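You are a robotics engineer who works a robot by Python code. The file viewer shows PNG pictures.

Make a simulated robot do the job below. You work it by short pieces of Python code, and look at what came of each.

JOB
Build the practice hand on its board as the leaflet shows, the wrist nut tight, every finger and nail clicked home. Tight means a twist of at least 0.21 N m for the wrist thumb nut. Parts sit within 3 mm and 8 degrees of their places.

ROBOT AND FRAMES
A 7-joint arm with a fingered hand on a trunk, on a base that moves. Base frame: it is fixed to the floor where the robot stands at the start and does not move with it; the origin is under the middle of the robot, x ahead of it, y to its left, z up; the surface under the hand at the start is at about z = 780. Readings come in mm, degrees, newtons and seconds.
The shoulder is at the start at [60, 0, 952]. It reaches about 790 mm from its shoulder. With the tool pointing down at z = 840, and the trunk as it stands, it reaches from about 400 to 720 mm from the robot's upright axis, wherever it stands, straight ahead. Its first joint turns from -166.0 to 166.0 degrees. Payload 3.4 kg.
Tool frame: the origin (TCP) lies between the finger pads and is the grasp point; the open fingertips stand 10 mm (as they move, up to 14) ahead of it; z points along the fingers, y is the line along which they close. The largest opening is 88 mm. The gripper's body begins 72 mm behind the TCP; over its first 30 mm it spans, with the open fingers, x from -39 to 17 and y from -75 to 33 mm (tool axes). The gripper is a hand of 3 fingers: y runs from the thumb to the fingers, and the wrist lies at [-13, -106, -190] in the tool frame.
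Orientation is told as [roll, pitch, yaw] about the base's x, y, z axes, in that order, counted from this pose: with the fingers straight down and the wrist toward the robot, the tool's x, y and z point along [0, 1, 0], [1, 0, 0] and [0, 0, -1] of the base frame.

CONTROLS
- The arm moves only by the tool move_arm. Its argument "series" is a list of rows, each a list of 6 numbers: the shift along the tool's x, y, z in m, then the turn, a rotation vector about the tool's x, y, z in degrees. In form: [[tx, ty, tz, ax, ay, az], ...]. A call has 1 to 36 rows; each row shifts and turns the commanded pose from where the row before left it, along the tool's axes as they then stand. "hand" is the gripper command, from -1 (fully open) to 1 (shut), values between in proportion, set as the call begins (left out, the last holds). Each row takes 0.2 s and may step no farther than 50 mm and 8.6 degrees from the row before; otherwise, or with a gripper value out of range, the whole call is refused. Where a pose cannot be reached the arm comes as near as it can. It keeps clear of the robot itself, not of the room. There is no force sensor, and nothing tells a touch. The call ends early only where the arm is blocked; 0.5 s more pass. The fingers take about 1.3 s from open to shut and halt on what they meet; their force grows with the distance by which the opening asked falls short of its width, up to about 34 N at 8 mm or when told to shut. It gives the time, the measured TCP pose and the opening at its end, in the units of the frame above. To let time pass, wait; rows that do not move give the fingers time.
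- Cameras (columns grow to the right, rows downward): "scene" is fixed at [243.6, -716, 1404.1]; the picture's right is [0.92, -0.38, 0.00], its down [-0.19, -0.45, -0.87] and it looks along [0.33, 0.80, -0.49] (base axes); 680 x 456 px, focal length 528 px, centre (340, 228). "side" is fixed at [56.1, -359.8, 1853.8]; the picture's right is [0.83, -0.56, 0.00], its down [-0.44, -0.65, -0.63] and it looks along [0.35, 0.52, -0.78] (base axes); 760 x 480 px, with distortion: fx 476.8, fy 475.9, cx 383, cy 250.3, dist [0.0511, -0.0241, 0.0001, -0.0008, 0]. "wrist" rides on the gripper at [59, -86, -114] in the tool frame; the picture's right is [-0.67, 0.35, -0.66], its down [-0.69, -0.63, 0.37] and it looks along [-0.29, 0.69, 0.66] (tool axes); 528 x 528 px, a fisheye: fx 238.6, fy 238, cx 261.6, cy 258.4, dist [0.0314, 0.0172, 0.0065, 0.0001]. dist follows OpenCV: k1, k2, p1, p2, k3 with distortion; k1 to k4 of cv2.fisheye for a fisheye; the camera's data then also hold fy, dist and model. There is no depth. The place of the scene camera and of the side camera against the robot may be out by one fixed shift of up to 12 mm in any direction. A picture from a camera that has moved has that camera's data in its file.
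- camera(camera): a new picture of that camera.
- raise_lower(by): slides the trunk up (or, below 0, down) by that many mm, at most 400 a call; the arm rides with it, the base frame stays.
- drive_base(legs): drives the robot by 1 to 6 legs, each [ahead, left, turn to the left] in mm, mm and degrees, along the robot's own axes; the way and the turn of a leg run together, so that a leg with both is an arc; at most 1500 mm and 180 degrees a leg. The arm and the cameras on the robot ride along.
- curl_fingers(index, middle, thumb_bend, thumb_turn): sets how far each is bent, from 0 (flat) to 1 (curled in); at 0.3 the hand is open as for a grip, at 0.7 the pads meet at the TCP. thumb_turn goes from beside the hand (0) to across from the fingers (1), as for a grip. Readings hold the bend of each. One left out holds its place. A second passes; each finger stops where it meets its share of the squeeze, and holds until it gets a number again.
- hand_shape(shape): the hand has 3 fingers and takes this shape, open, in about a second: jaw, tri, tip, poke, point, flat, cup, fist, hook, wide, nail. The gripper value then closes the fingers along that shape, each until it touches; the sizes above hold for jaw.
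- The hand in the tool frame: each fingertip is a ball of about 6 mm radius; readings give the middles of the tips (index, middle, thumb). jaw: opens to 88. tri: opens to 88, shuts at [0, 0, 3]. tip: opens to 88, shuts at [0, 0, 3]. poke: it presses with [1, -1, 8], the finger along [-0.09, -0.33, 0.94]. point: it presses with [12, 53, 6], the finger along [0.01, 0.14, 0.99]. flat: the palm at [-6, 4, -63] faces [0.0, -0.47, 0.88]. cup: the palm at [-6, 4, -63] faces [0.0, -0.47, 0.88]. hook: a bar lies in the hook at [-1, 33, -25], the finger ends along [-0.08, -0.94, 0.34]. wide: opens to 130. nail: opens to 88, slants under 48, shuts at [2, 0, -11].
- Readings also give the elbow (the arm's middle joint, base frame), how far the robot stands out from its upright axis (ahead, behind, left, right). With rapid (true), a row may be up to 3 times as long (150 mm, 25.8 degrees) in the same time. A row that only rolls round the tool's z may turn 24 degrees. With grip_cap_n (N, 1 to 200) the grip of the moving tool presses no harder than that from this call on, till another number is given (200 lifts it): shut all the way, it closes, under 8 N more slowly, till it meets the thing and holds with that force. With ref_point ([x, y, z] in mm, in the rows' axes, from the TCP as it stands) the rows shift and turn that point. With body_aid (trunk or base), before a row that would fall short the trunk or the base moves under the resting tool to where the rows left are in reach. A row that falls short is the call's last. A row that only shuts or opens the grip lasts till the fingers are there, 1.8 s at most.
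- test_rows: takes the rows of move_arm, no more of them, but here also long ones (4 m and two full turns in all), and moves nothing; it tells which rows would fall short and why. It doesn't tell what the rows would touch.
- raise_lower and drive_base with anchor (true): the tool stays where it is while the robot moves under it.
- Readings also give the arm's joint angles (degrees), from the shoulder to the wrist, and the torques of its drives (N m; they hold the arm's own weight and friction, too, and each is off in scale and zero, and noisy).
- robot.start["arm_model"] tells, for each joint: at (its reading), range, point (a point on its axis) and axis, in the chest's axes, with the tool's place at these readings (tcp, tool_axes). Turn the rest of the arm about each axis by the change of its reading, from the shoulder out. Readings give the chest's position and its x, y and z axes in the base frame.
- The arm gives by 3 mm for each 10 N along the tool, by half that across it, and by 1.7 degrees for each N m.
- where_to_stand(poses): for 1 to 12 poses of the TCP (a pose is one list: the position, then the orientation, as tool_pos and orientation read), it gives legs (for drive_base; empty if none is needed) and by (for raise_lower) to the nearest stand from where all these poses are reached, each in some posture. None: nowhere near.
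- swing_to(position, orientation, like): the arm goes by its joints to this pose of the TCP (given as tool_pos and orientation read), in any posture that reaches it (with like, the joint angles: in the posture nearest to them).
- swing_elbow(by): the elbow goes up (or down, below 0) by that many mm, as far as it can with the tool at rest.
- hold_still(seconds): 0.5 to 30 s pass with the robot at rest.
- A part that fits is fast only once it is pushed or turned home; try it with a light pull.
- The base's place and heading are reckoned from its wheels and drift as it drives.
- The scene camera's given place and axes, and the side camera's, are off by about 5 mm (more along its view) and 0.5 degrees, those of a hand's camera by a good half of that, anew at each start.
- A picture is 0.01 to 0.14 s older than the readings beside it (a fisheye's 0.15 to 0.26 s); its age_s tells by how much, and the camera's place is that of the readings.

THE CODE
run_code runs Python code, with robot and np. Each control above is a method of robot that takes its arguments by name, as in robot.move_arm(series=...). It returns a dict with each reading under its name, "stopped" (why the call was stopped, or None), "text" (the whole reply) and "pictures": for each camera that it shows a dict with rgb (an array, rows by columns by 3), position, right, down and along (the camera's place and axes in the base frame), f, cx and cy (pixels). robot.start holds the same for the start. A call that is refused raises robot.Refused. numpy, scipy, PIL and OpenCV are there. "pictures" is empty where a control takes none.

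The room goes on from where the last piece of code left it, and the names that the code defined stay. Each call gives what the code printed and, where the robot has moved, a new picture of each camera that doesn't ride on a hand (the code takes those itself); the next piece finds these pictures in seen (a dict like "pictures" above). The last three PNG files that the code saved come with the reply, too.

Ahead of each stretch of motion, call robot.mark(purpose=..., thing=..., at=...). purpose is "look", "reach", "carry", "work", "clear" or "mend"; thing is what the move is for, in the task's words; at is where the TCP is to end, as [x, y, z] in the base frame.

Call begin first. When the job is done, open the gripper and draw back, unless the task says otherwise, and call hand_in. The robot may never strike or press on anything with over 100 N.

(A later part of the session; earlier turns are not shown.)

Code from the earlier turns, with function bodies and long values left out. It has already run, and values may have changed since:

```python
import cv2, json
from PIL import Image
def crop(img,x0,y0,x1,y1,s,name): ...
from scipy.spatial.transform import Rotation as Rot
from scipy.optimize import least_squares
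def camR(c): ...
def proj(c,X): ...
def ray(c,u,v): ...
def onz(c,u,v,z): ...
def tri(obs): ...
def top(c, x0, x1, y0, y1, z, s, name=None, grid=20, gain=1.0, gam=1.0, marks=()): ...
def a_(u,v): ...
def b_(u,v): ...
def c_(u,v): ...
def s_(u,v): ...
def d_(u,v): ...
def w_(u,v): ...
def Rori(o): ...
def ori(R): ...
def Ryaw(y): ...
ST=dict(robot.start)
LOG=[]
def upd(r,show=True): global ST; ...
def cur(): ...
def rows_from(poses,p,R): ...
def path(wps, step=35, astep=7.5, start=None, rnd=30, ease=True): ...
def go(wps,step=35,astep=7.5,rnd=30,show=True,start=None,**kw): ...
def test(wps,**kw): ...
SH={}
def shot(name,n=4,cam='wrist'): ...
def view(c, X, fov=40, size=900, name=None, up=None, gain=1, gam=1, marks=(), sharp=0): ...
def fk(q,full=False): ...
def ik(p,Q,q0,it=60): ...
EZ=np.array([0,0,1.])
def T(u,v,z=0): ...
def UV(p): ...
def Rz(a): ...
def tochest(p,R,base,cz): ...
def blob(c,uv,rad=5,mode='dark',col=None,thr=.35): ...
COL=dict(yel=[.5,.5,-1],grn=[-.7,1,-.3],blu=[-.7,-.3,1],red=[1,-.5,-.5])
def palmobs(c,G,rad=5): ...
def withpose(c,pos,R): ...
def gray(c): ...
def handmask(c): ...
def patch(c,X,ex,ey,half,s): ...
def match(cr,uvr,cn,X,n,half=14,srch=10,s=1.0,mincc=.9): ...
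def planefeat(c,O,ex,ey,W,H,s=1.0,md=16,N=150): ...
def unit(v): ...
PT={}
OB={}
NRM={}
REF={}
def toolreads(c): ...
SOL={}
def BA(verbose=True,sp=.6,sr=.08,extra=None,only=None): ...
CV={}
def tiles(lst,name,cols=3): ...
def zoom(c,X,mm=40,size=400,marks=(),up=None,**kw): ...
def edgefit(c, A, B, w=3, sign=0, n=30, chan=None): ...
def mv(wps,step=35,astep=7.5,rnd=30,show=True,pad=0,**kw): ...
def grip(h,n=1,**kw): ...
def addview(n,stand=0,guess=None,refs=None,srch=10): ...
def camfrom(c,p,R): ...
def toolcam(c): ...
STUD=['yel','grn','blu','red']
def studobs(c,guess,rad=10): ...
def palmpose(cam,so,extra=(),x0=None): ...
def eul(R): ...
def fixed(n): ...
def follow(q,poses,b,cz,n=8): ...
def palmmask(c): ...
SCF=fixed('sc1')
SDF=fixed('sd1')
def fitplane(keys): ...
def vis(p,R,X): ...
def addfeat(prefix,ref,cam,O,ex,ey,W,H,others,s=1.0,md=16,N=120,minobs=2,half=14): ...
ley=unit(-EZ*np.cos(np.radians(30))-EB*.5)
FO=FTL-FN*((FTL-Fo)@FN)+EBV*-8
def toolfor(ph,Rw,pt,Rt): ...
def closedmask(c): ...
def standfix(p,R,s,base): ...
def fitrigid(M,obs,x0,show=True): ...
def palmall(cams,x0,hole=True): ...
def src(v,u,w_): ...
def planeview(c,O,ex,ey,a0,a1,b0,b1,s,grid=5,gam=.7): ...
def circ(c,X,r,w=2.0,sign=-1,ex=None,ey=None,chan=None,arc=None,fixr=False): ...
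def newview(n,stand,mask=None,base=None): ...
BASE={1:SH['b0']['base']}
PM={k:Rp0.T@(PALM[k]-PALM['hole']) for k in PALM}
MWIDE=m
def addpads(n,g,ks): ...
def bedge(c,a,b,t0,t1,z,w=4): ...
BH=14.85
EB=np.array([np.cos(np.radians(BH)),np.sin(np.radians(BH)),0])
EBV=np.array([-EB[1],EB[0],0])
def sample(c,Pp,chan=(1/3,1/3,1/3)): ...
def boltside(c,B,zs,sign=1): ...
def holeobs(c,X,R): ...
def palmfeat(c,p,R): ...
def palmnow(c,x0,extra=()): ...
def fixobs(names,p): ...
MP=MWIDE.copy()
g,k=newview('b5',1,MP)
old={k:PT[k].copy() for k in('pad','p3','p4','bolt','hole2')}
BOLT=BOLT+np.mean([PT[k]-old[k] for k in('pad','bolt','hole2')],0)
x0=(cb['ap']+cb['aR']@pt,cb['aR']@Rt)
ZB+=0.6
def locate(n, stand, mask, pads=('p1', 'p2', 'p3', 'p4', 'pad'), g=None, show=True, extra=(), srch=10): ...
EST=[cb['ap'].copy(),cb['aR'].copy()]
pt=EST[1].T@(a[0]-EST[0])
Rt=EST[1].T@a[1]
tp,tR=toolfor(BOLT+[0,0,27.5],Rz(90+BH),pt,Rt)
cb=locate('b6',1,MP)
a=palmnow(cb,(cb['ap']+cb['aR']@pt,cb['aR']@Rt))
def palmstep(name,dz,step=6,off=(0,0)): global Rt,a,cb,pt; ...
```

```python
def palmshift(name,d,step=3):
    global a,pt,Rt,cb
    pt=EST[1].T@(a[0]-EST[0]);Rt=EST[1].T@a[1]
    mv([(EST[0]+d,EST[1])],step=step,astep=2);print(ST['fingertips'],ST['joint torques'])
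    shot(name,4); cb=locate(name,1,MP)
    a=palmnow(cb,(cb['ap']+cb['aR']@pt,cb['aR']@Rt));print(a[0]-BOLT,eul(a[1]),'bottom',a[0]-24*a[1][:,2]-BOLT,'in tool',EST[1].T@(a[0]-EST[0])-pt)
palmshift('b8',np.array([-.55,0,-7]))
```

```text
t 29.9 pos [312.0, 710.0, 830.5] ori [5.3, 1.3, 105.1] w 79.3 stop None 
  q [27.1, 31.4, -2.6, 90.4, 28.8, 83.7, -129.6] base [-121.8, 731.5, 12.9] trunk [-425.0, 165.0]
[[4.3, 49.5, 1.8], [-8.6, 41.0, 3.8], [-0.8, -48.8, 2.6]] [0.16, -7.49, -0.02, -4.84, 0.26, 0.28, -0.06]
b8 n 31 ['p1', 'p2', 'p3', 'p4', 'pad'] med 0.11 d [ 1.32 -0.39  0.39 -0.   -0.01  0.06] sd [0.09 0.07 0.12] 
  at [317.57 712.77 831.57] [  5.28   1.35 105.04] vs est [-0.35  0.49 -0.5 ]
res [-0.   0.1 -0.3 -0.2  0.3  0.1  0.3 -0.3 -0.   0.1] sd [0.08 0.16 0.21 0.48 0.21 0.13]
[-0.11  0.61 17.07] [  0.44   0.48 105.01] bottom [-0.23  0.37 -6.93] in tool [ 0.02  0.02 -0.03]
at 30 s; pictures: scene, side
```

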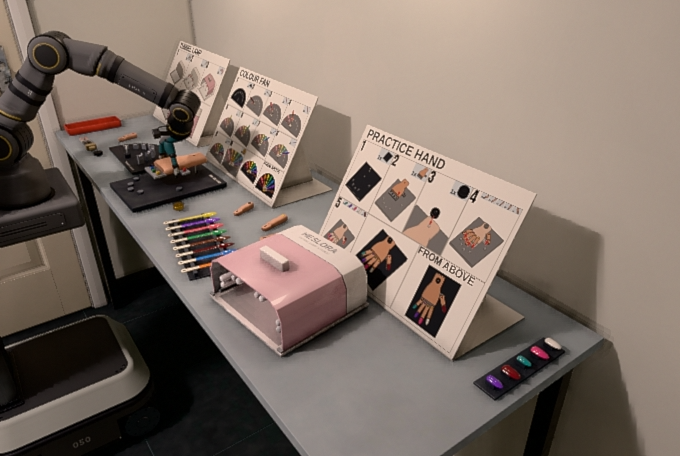

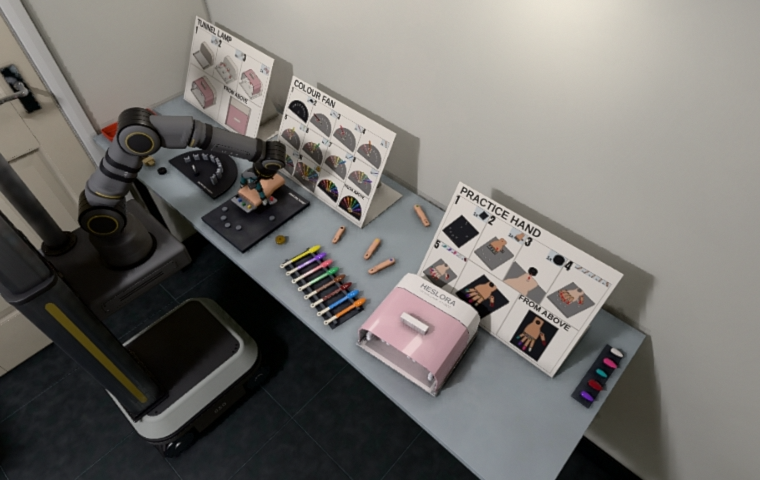

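```python
palmshift('b9',np.array([0.1,-.4,-25.]),step=6)
shot('sc12',4,'scene'); shot('sd12',4,'side')
Image.fromarray(SH['b9']['rgb']).resize((1056,1056),Image.BICUBIC).save('a.png')
tiles([zoom(fixed(n),BOLT+[-40,0,-15],180,700,gam=.8)['im'] for n in('sc12','sd12')],'b.png',2)
```

```text
t 31.4 pos [312.7, 709.3, 810.1] ori [5.1, 1.0, 105.0] w 84.5 stop None 
  q [27.5, 33.7, -2.3, 91.2, 29.2, 81.1, -131.3] base [-121.8, 731.5, 12.9] trunk [-425.0, 165.0]
[[4.3, 49.5, 1.8], [-8.5, 40.1, 3.7], [-0.8, -48.8, 2.6]] [0.22, -5.51, 0.15, -3.58, -0.13, -0.15, -0.05]
b9 n 30 ['p1', 'p2', 'p3', 'p4', 'pad'] med 0.15 d [ 0.67  0.13  0.22 -0.23  0.03  0.07] sd [0.07 0.07 0.15] 
  at [317.42 712.44 810.02] [  5.19   1.24 105.01] vs est [-0.24  0.07  3.45]
res [ 0.4  0.3 -0.  -0.2 -0.6 -0.2  0.1 -1.3  0.1  0.4] sd [0.08 0.19 0.21 0.53 0.22 0.14]
[ 0.28 -0.02 -6.3 ] [  1.47  -0.13 104.83] bottom [ -0.34  -0.13 -30.29] in tool [-0.63 -0.33  1.89]
at 31 s; pictures: scene, side, a.png, b.png
```

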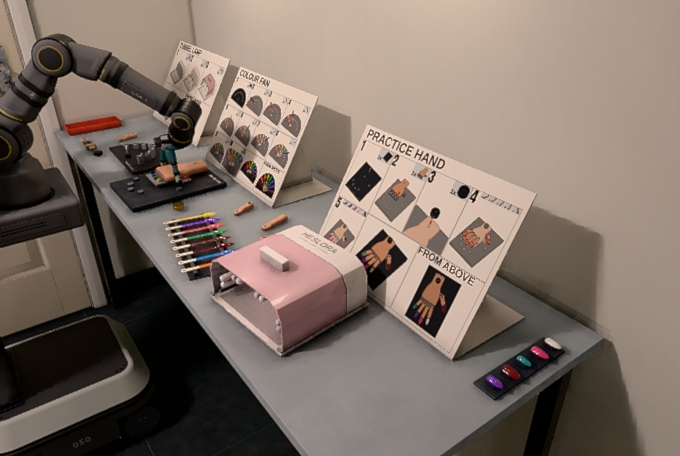

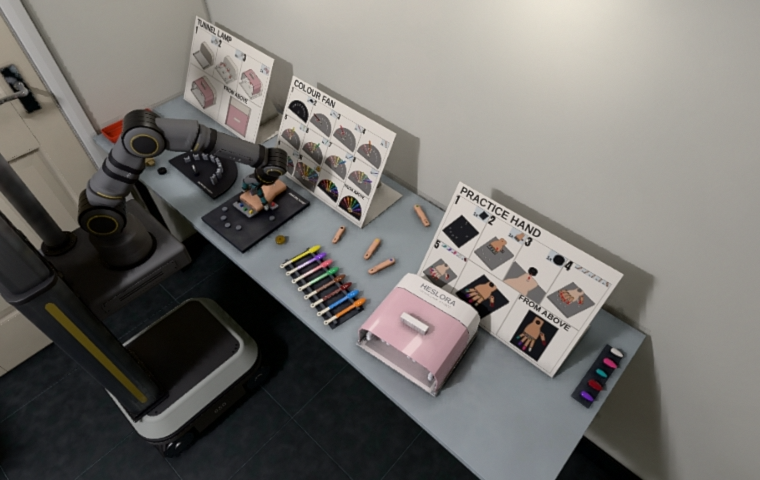

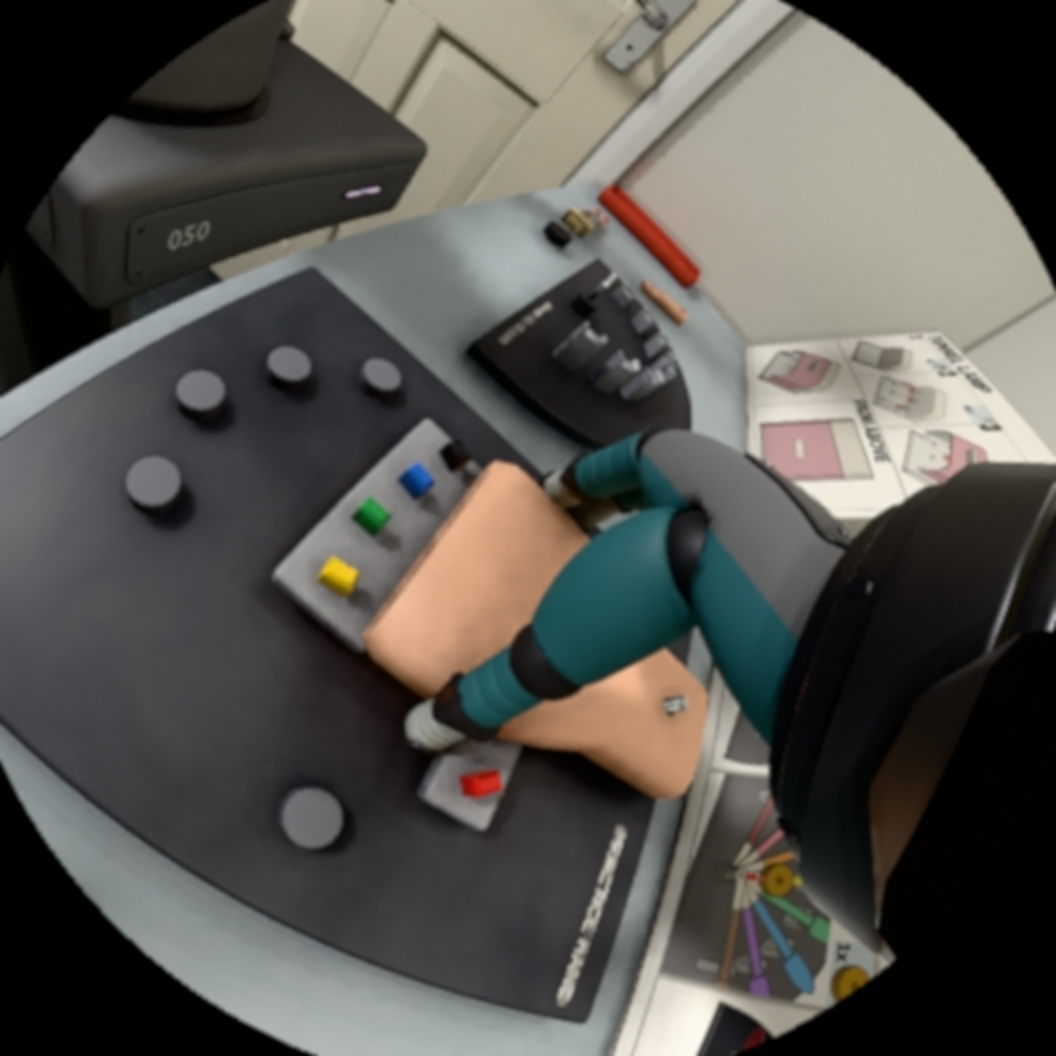

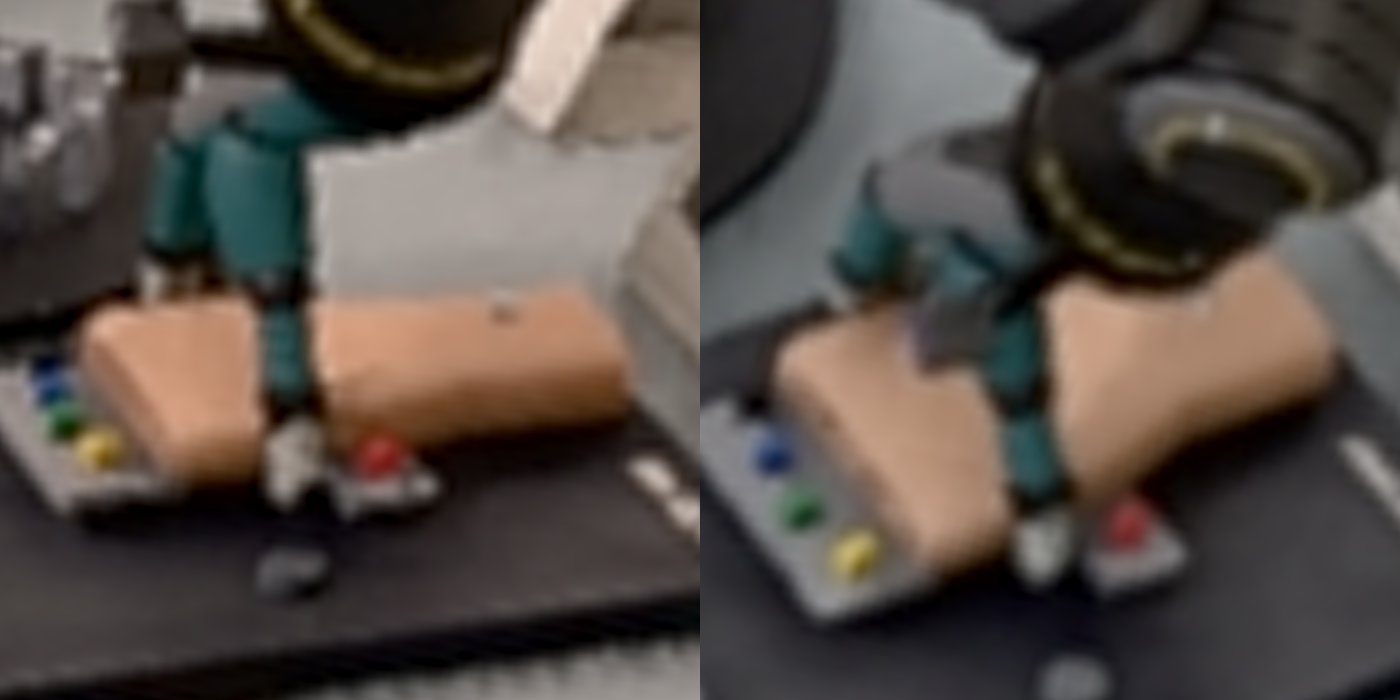

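```python
o8=palmfeat(CV['b8'],CV['b8']['ap']+CV['b8']['aR']@pt,CV['b8']['aR']@Rt);o9=palmfeat(CV['b9'],CV['b9']['ap']+CV['b9']['aR']@pt,CV['b9']['aR']@Rt)
print({k:np.round(np.array(o9[k])-o8[k],2) for k in o8})
print('stud z',{k:(CV['b9']['ap']+CV['b9']['aR']@(pt+Rt@PM[k]))[2].round(1) for k in STUD})
for z in(803,805,807,809):
    print(z,[ (lambda X:(round(float((X-BOLT)@EB),1),round(float((X-BOLT)@EBV),1)))(onz(fixed(n),*blob(SH[n],proj(fixed(n),[328,716,805]),3,'bright',thr=.5),z)) for n in('sc6','sd6')])
PINg=BOLT-60*EB
tiles([planeview(fixed(n),np.r_[PINg[:2],ZB],-boltside(fixed(n),PINg,[800])[0],EZ,-12,12,-8,22,20,2) for n in('sc6','sd6','sc11')],'a.png',3)
tiles([zoom(CV[n],CV[n]['ap']+CV[n]['aR']@[0,-48,5],70,600,gam=.6)['im'] for n in('b8','b9')],'b.png',2)
```

```text
{'yel': array([0.29, 0.07]), 'grn': array([ 0.53, -0.02]), 'blu': array([0.91, 0.02]), 'red': array([-1.15,  0.77]), 'hole': array([-0.18,  1.06])}
stud z {'yel': np.float64(816.5), 'grn': np.float64(816.5), 'blu': np.float64(817.5), 'red': np.float64(816.0)}
803 [(-58.1, 6.5), (-59.7, 3.1)]
805 [(-59.7, 1.9), (-60.7, 1.3)]
807 [(-61.2, -2.7), (-61.7, -0.6)]
809 [(-62.7, -7.3), (-62.8, -2.5)]
at 31 s; pictures: a.png, b.png
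```

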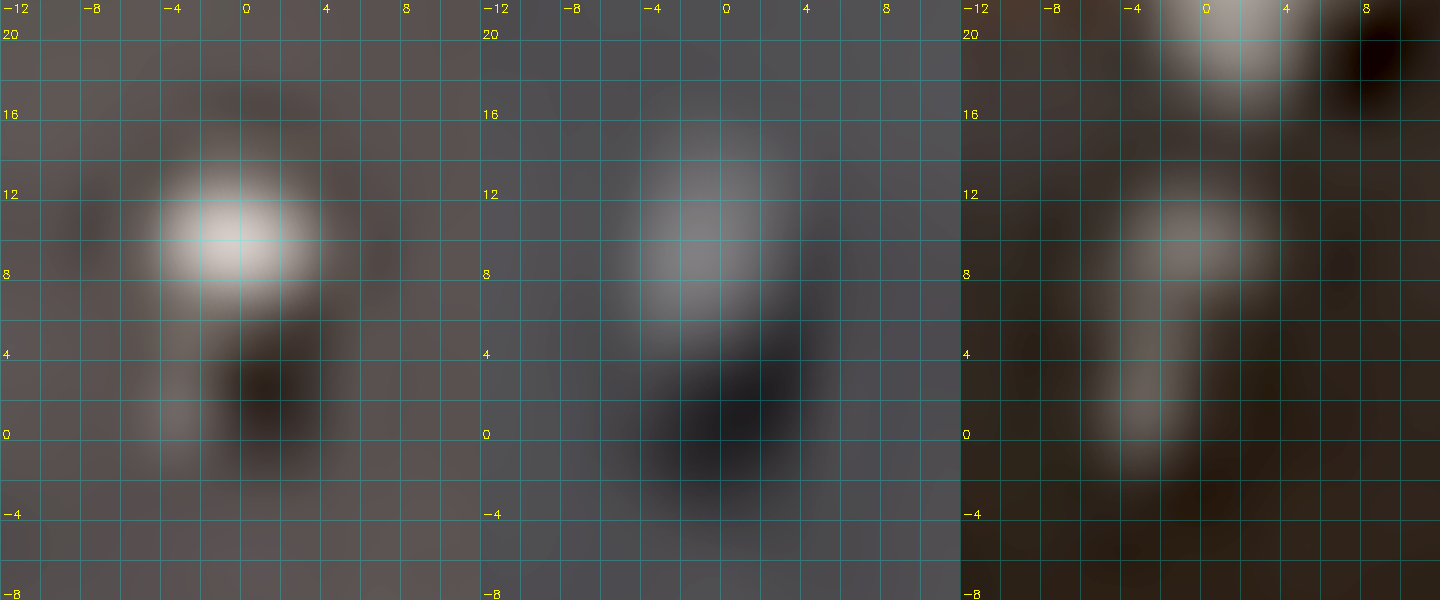

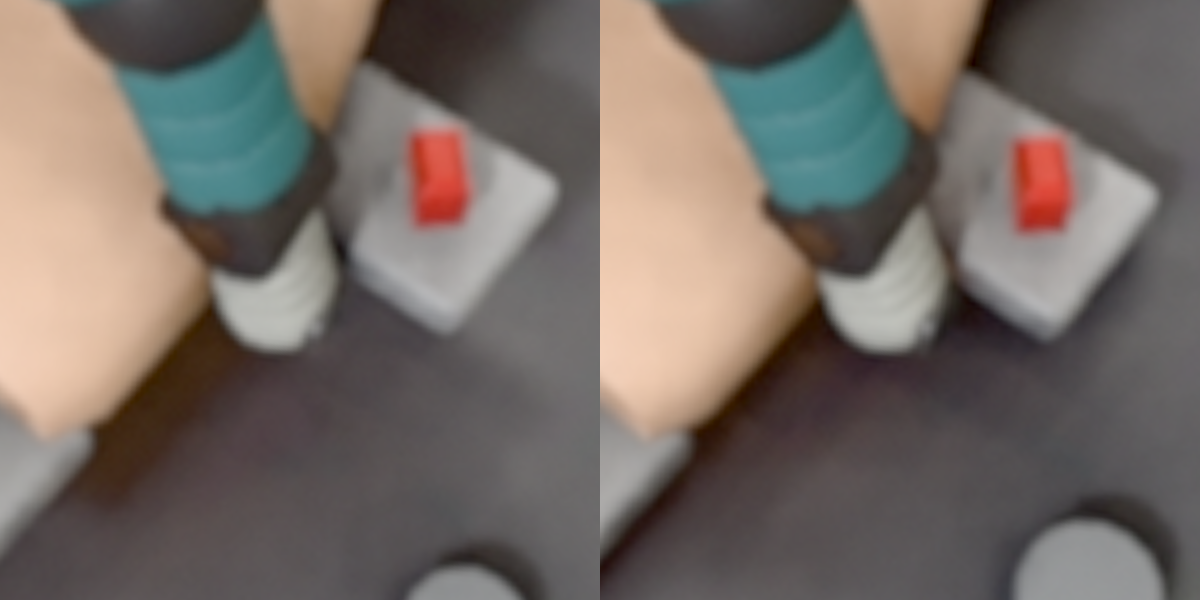

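```python
robot.mark(purpose='clear',thing='palm',at=[318,712,850])
mv([(EST[0]+[0,0,3],EST[1])],step=3,hand=-0.62,pad=2)
mv([(EST[0]+[0,0,36],EST[1])],step=18)
shot('b10',4); cb=locate('b10',1,MP)
a=fitrigid(PM,[(cb,k,np.array(blob(cb,proj(cb,BOLT+[0,0,-10]+Rz(90+BH)@PM[k]),10,'col',COL[k])),.5) for k in STUD[:3]]+[(cb,'hole',proj(cb,BOLT+[0,0,-10]),3)],(BOLT+[0,0,-10],Rz(90+BH)));print(a[0]-BOLT,eul(a[1]))
shot('sc13',4,'scene'); shot('sd13',4,'side')
Image.fromarray(SH['b10']['rgb']).resize((1056,1056),Image.BICUBIC).save('a.png')
tiles([zoom(fixed(n),BOLT+[-40,0,-15],180,700,gam=.8,marks=[BOLT+[0,0,-10]+Rz(90+BH)@PM[k] for k in PM])['im'] for n in('sc13','sd13')],'b.png',2)
```

```text
t 32.8 pos [312.0, 707.4, 808.6] ori [5.2, 1.3, 105.1] w 108.1 stop None 
  q [27.4, 33.5, -2.4, 91.5, 28.9, 80.9, -131.2] base [-121.8, 731.5, 12.9] trunk [-425.0, 165.0]
t 34.3 pos [312.5, 708.3, 844.2] ori [5.2, 1.3, 105.2] w 105.1 stop None 
  q [27.4, 30.1, -2.2, 89.6, 28.5, 85.4, -128.6] base [-121.8, 731.5, 12.9] trunk [-425.0, 165.0]
b10 n 37 ['p1', 'p2', 'p3', 'p4', 'pad'] med 0.10 d [ 0.72  0.22 -0.52  0.02  0.01 -0.  ] sd [0.1  0.06 0.12] 
  at [317.36 712.67 844.3 ] [  5.23   1.34 105.05] vs est [-0.07  0.24 -4.72]
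res [ 0.1  0.1 -0.3 -0.2  0.3  0.2 -0.  -0.2] sd [0.97 2.04 4.08 6.32 2.02 0.64]
[ -0.2    0.65 -10.38] [  0.1    1.24 106.46]
at 34 s; pictures: scene, side, a.png, b.png
```

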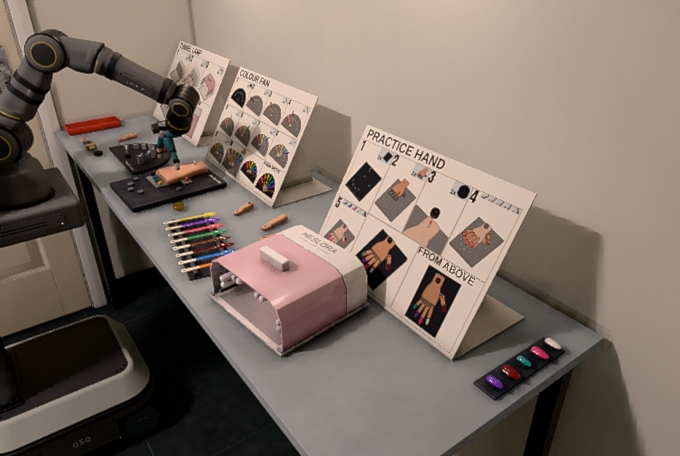

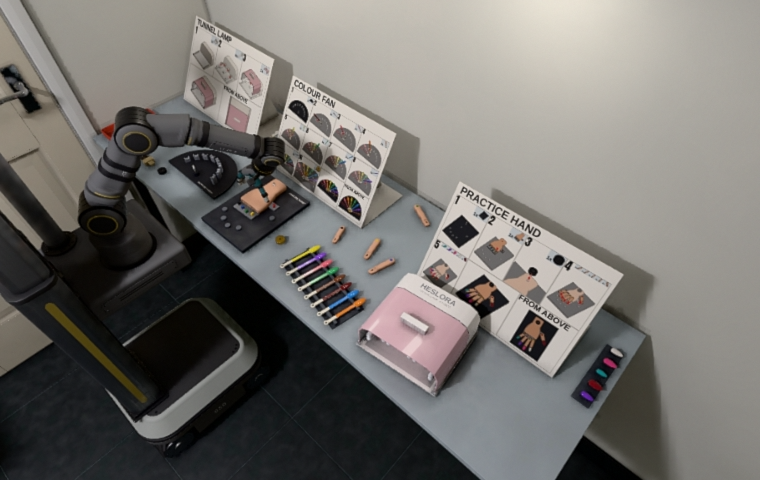

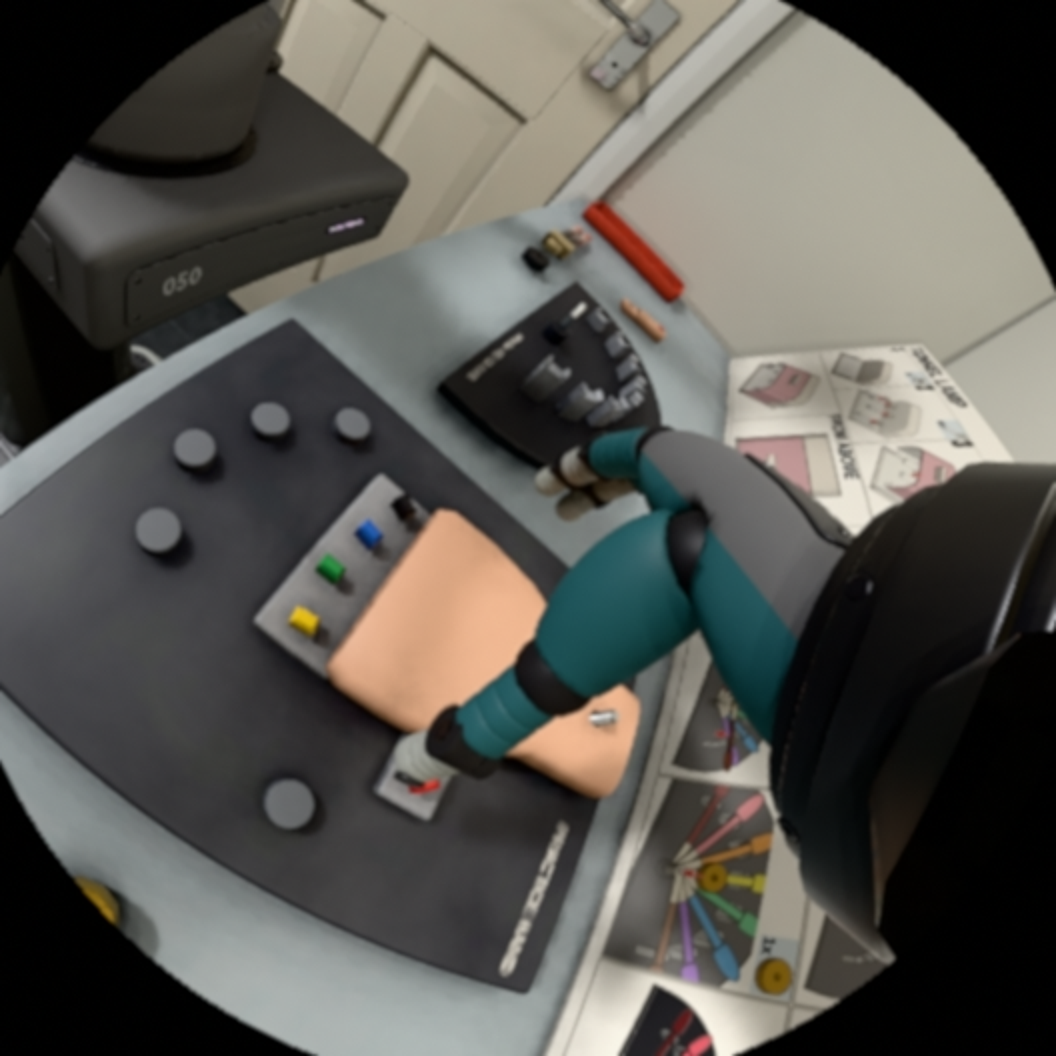

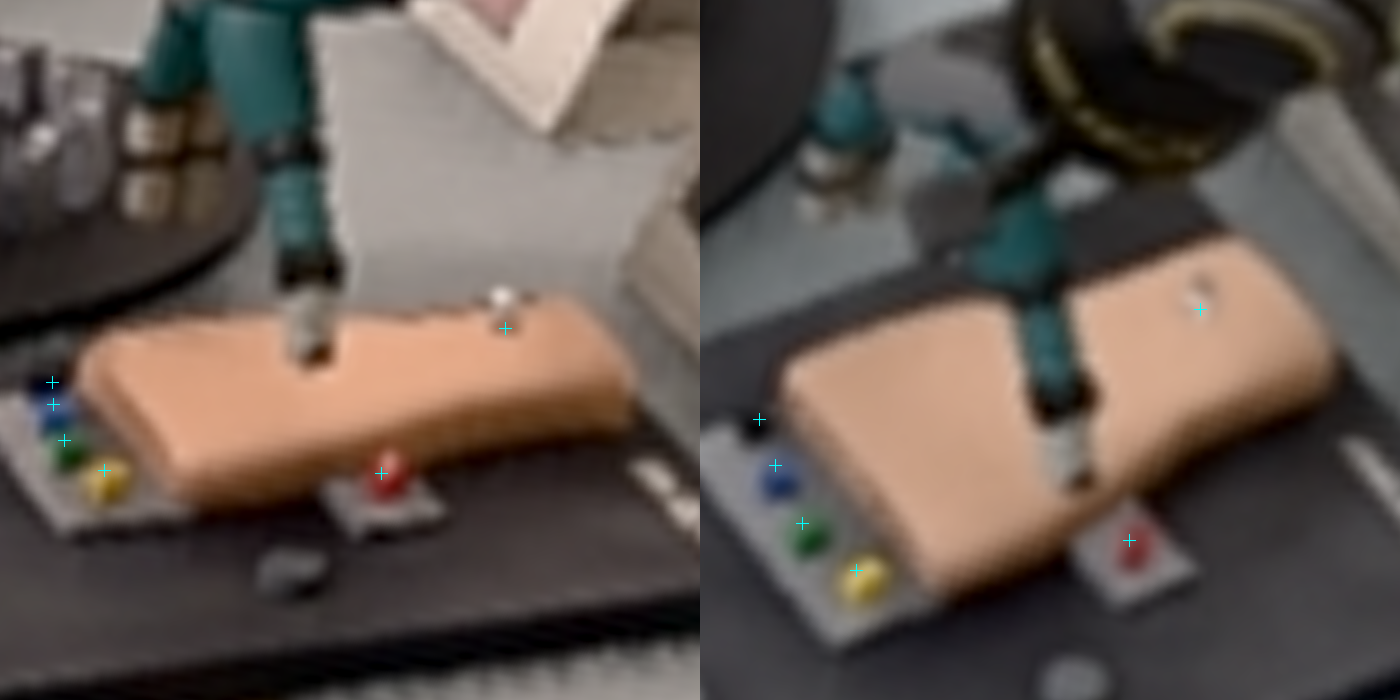

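```python
cams=[CV['b10'],fixed('sc13'),fixed('sd13')];o=[]
for k in STUD:
    X=a[0]+a[1]@PM[k]; ob=[(c,*blob(c,proj(c,X),10 if c is cams[0] else 3,'col',COL[k])) for c in(cams if k!='red' else cams[1:])]
    Y,e=tri(ob);print(k,Y,e,Rz(-90-BH)@(Y-BOLT),PM[k]); o+=[(c,k,(u,v),.4) for c,u,v in ob]
print(edgefit(cb,BOLT+Rz(106)@[-36,127,0]+[0,0,-29.5],BOLT+Rz(106)@[36,127,0]+[0,0,-29.5],3))
tiles([planeview(c,BOLT,-boltside(c,BOLT,[800])[0],EZ,-14,14,-20,8,18,2) for c in cams],'a.png',3)
top(cb,240,420,640,790,801.5,7,'b.png',grid=10,gam=.8,marks=[BOLT,PINg]);
```

```text
yel [281.48 669.62 808.24] [0.28, 0.48, 0.23] [-32.7  116.75 -23.03] [-30.57 117.33 -11.32]
grn [271.65 688.92 809.21] [0.55, 0.54, 0.34] [-11.52 121.3  -22.06] [ -9.05 121.15 -11.17]
blu [269.03 709.66 810.15] [0.37, 0.37, 0.46] [  9.2  118.52 -21.12] [ 11.86 117.72 -10.09]
red [349.43 659.79 812.88] [0.19, 0.19] [-59.61  53.59 -18.39] [-54.6   52.97 -11.53]
(array([271.26, 660.81, 801.77]), array([251.43, 730.03, 801.77]), 105.98823919282371, 0.03466519526176559)
code32:10: RuntimeWarning: invalid value encountered in scalar divide
  def pk(g): g=np.clip(g-.6*g.max(),0,None); return (g*o).sum()/g.sum()
at 34 s; pictures: a.png, b.png
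```

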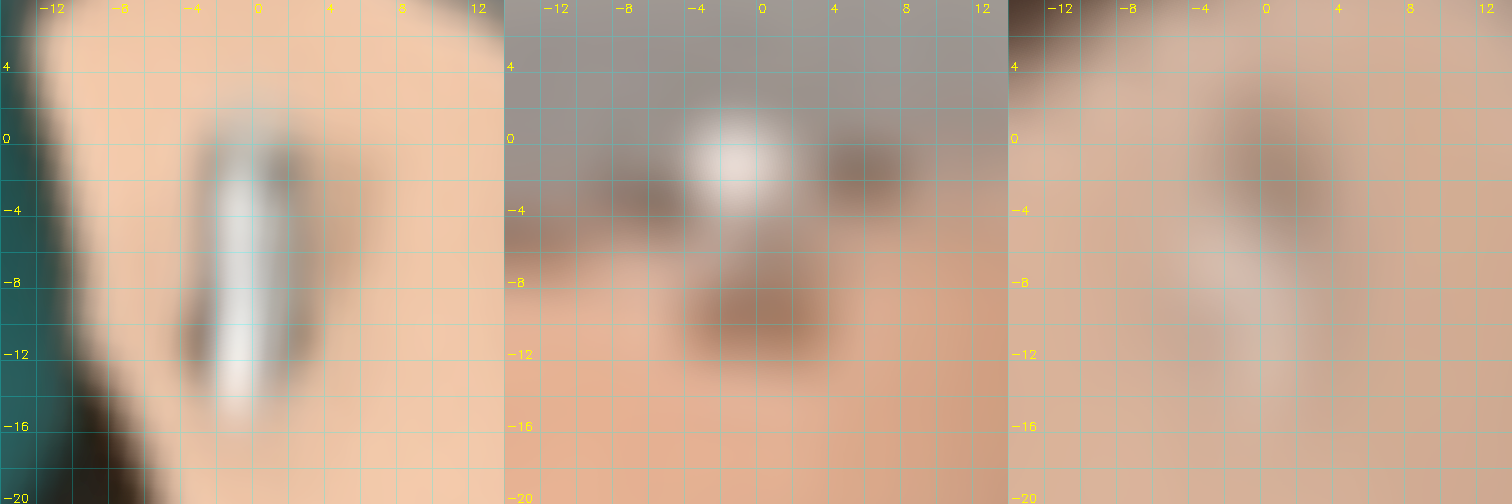

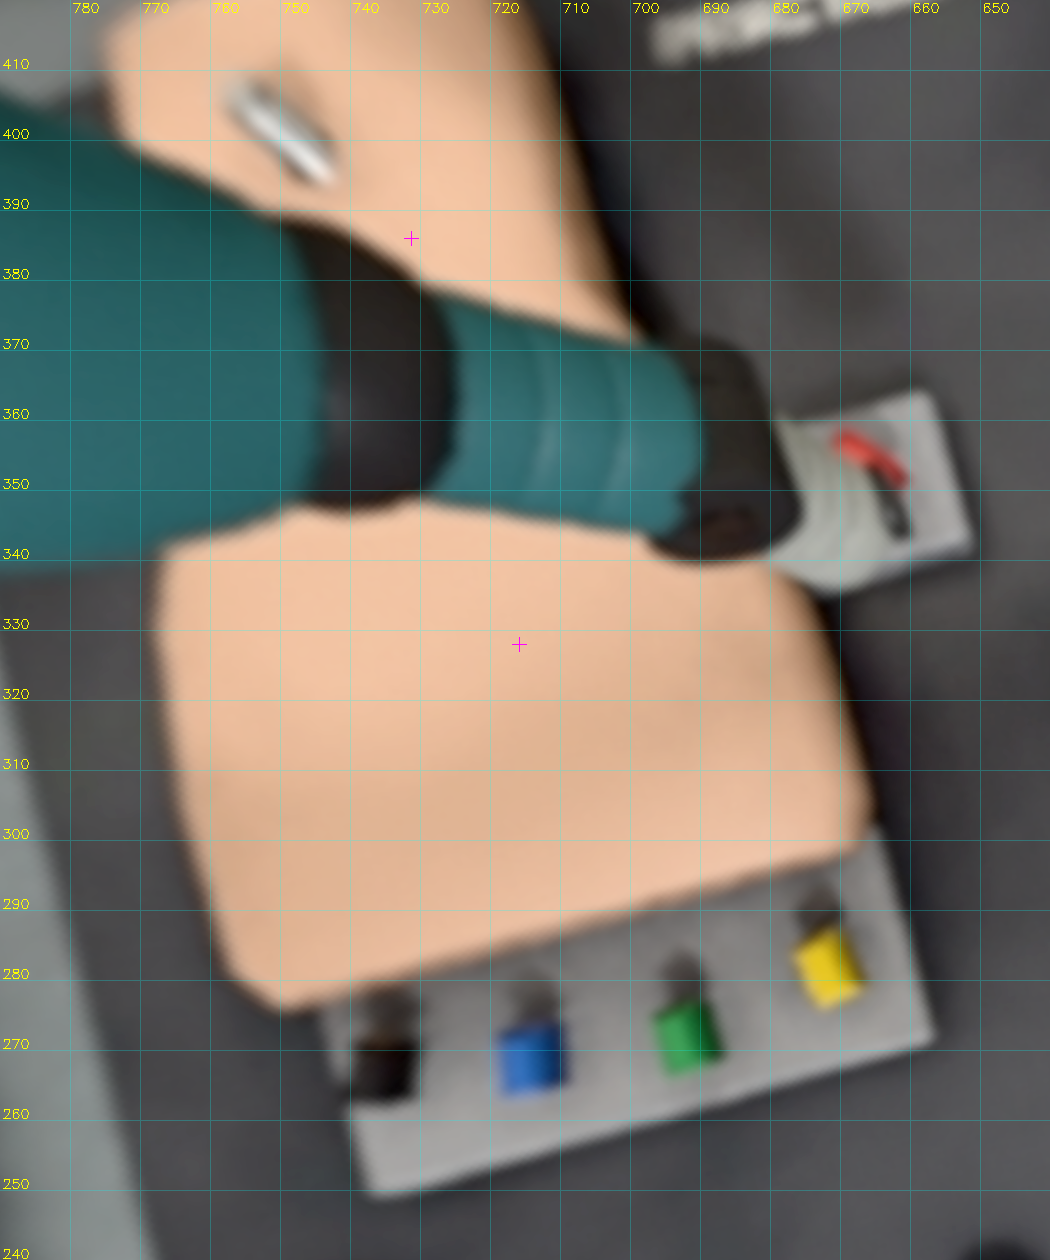

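```python
def tipview(n,tips,size=500):
    tc=toolcam(SH[n]);out=[]
    for X,mm in[((np.array(tips[0])+tips[1])/2,50),(np.array(tips[2]),40)]:
        v=zoom(tc,X,mm,size,up=(0,0,-1),gam=.7);im=v['im']
        for t in tips:
            q=proj(v,t);cv2.circle(im,(int(q[0]),int(q[1])),int(6*v['f']/np.linalg.norm(t-tc['position'])),(0,255,255),1)
        out.append(im)
    return out
print([l['fingertips'] for l in LOG[:3]])
tiles(tipview('w1',np.array([[4.8,49,2.2],[-9.2,50.2,2.9],[-.2,-49.7,1.2]]))+tipview('b0',np.array([[3.5,29.5,3.6],[-10,30,3.3],[0,-30.3,2.2]]))[:1]+tipview('b2',np.array([[5.2,58.1,-2.5],[-9.1,58.7,-1],[.3,-59,-2.6]]))+tipview('b1',np.array([[5,6,3],[-9,6,3],[0,-7,3.]]))[1:],'a.png',3)
top(CV['b0'],60,270,960,1200,786,5,'b.png',grid=10,gam=.8);
```

```text
[[[4.7, 48.8, 2.2], [-9.2, 50.3, 2.9], [-0.2, -49.6, 1.2]], [[4.7, 48.8, 2.2], [-9.2, 50.3, 2.9], [-0.2, -49.6, 1.2]], [[4.7, 48.8, 2.2], [-9.2, 50.3, 2.9], [-0.2, -49.6, 1.2]]]
at 34 s; pictures: a.png, b.png
```

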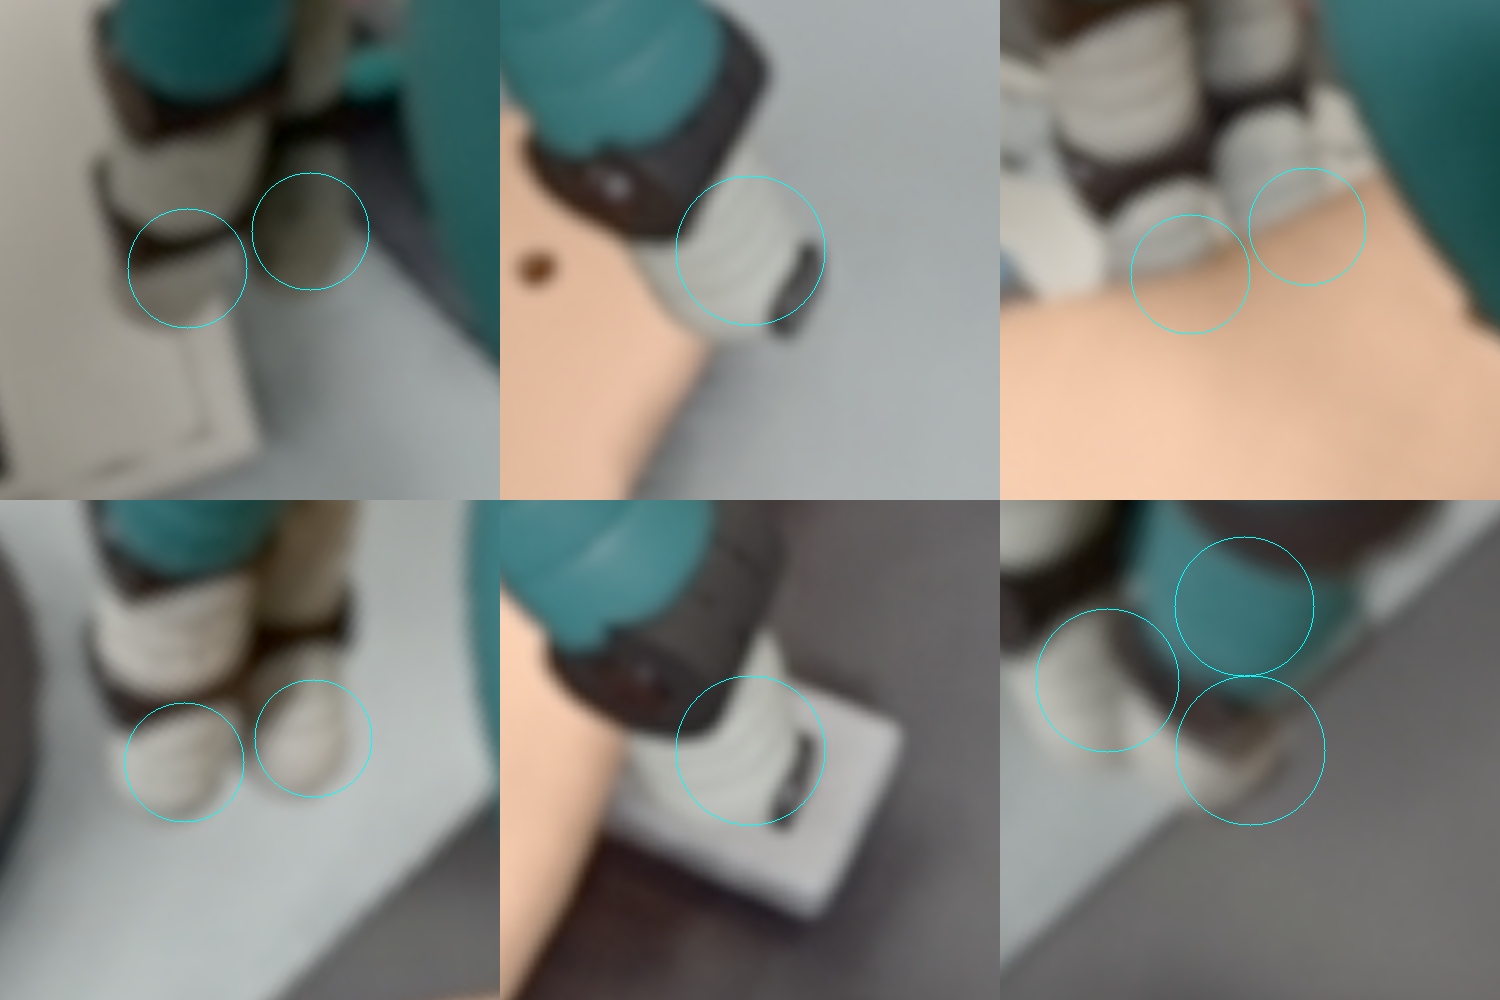

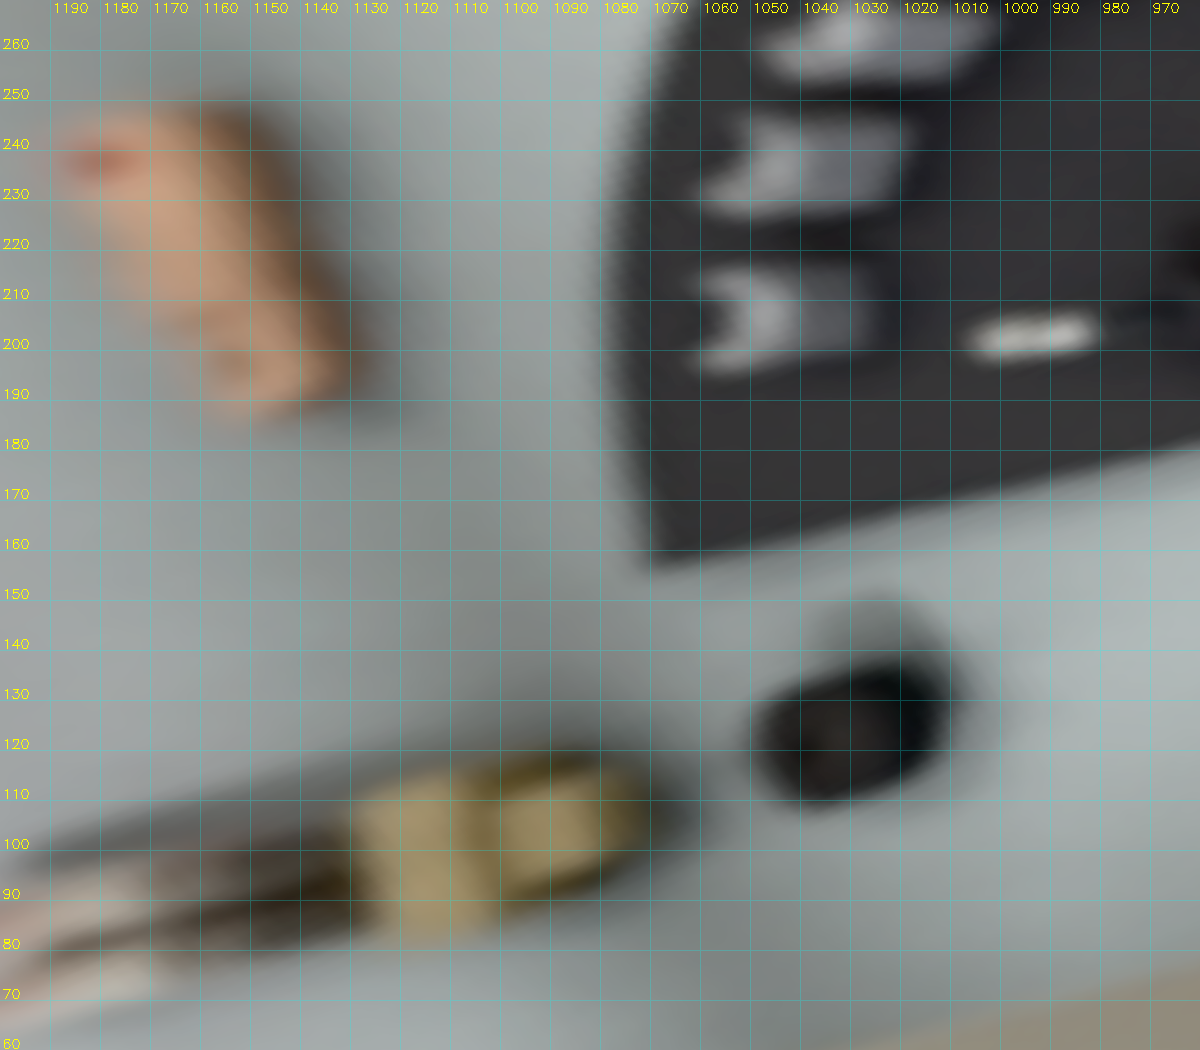

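```python
SOL['ex']=SOL['ex']+np.array([-1,-1.1,-1.5,0,0,0])
cb=locate('b10',1,MP)
def tst(wps,**kw):
    rows=path(wps,start=tuple(EST),**kw); r=robot.test_rows(series=rows[:36]); print(len(rows),r['text']); return r
b=[BASE[1][0]+3.4,BASE[1][1]+4,12.85]
for y in(20,0,-20):
    wp=[(np.array([290,780,885.]),Ryaw(85)),(np.array([130,1020,850.]),Ryaw(y)),(np.array([124,1027,792.]),Ryaw(y))]
    tst(wp,step=45,astep=8)
    print(follow(np.array(ST['joint angles']),wp,b,952))
```

```text
b10 n 36 ['p1', 'p2', 'p3', 'p4', 'pad'] med 0.09 d [-0.64  0.96 -1.93  0.02  0.01 -0.  ] sd [0.1  0.06 0.12] 
  at [315.99 713.42 842.9 ] [  5.22   1.34 105.05] vs est [-1.37  0.74 -1.41]
13 would fall short: row 9, 10, 11, 12, 13 (row 9: joint 4 at its end (1 is at the shoulder); short by 31.0 mm and 7.0 degrees; another posture of the arm reaches the last pose; with body_aid the robot looks for a place from which the rows are in reach)
fingertips at the last pose, as now bent (base frame): [[174.0, 1047.0, 798.0], [180.0, 1033.0, 796.0], [66.0, 1002.0, 798.0]]
(array([ 36.98, -43.89,  87.54, 143.58,  53.62,  18.8 ,   4.43]), np.float64(13.425025531087773), np.float64(0.0))
16 would fall short: row 10, 11, 12, 13, 14, 15, 16 (row 10: joint 4 at its end (1 is at the shoulder); short by 18.0 mm and 5.0 degrees; another posture of the arm reaches the last pose; with body_aid the robot looks for a place from which the rows are in reach)
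fingertips at the last pose, as now bent (base frame): [[179.0, 1028.0, 798.0], [180.0, 1013.0, 796.0], [62.0, 1023.0, 798.0]]
(array([ 39.47, -64.05,  89.01, 136.73,  51.92,  38.18,  30.88]), np.float64(15.800289404067762), np.float64(0.0))
18 would fall short: row 10, 11 (row 10: joint 4 at its end (1 is at the shoulder); short by 9.0 mm and 3.0 degrees; another posture of the arm reaches the last pose; with body_aid the robot looks for a place from which the rows are in reach)
fingertips at the last pose, as now bent (base frame): [[178.0, 1008.0, 798.0], [173.0, 993.0, 796.0], [66.0, 1043.0, 799.0]]
(array([ 44.38, -74.6 ,  89.16, 128.24,  48.45,  55.19,  52.32]), np.float64(11.541936996131973), np.float64(0.0))
at 34 s; pictures: scene, side
```

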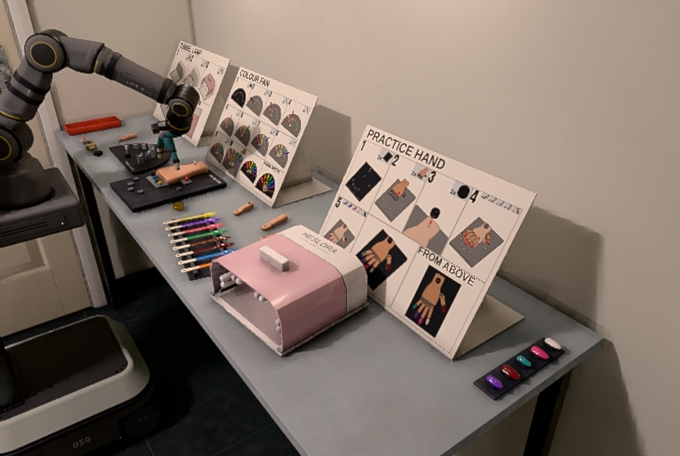

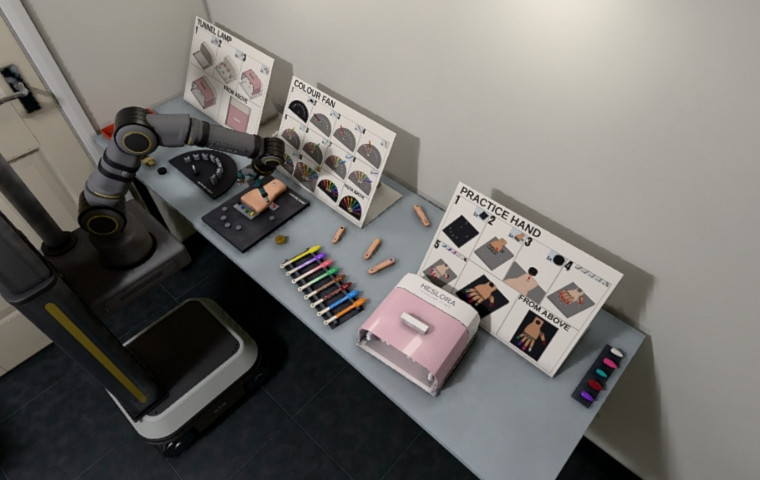

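```python
for y in(0,-15):
    wp=[(np.array([325,770,885.]),Ryaw(80)),(np.array([260,940,885.]),Ryaw(25)),(np.array([135,1025,850.]),Ryaw(y)),(np.array([124,1027,792.]),Ryaw(y))]
    tst(wp,step=45,astep=8)
    print(follow(np.array(ST['joint angles']),wp,b,952))
```

```text
16 every row is in reach
fingertips at the last pose, as now bent (base frame): [[179.0, 1027.0, 798.0], [180.0, 1012.0, 796.0], [62.0, 1023.0, 798.0]]
(array([ 39.86, -46.18,  93.06, 136.73,  23.38,  28.49,  53.44]), np.float64(0.046046173711942355), np.float64(9.18438780439027))
18 every row is in reach
fingertips at the last pose, as now bent (base frame): [[179.0, 1012.0, 798.0], [176.0, 998.0, 796.0], [64.0, 1038.0, 798.0]]
(array([ 43.77, -53.13,  95.27, 130.45,  24.83,  40.82,  66.19]), np.float64(0.046046173711942355), np.float64(10.498732424322498))
at 34 s; pictures: scene, side
```

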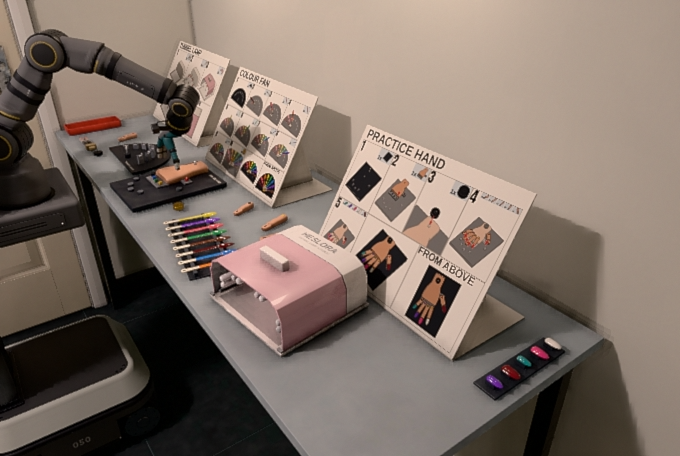

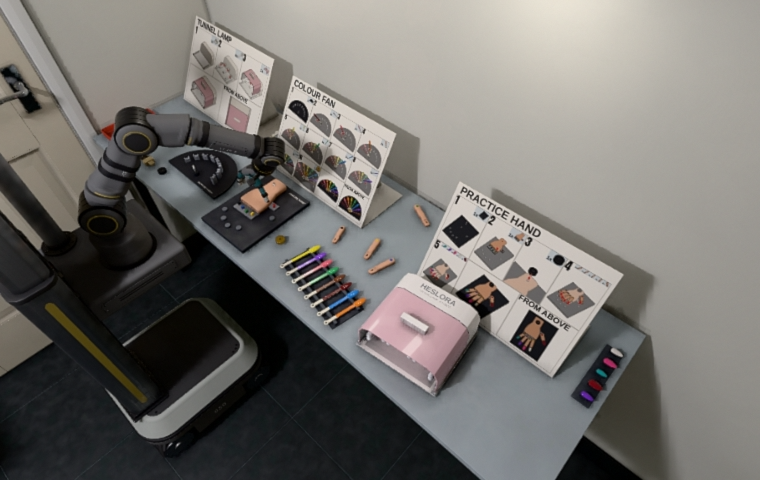

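```python
robot.mark(purpose='reach',thing='wrist thumb nut',at=[124,1027,790])
mv([((325,770,885.),80),((260,940,885.),25),((130,1015,842.),0)],step=45,astep=8,hand=0.32)
print(ST['fingertips'])
c=shot('n0',6)
def jawmask():
    m=handmask(SH['w0']);cv2.fillPoly(m,[np.array([(215,345),(225,310),(240,255),(275,232),(330,208),(330,330),(260,362)])],0);return m
MJ=jawmask()
Image.fromarray(c['rgb']).resize((1056,1056),Image.BICUBIC).save('a.png')
cn=locate('n0',1,MJ,pads=())
zoom(cn,(124,1027,786),70,800,gam=.5,name='b.png');
```

```text
t 38.6 pos [125.8, 1010.4, 844.8] ori [-0.1, -0.1, 0.2] w 42.7 stop None 
  q [24.0, -25.7, 76.4, 136.3, -15.3, 35.6, 78.5] base [-121.8, 731.5, 12.9] trunk [-425.0, 165.0]
[[4.7, 27.8, 3.3], [-8.8, 28.8, 3.2], [0.7, -28.5, 3.3]]
n0 n 32 [] med 0.29 d [-3.7   0.95 -2.09 -0.04 -0.07  0.06] sd [0.47 0.72 1.1 ] 
  at [ 126.26 1015.87  842.89] [-0.16 -0.15  0.17] vs est [-3.74  0.87  0.89]
at 39 s; pictures: scene, side, a.png, b.png
```

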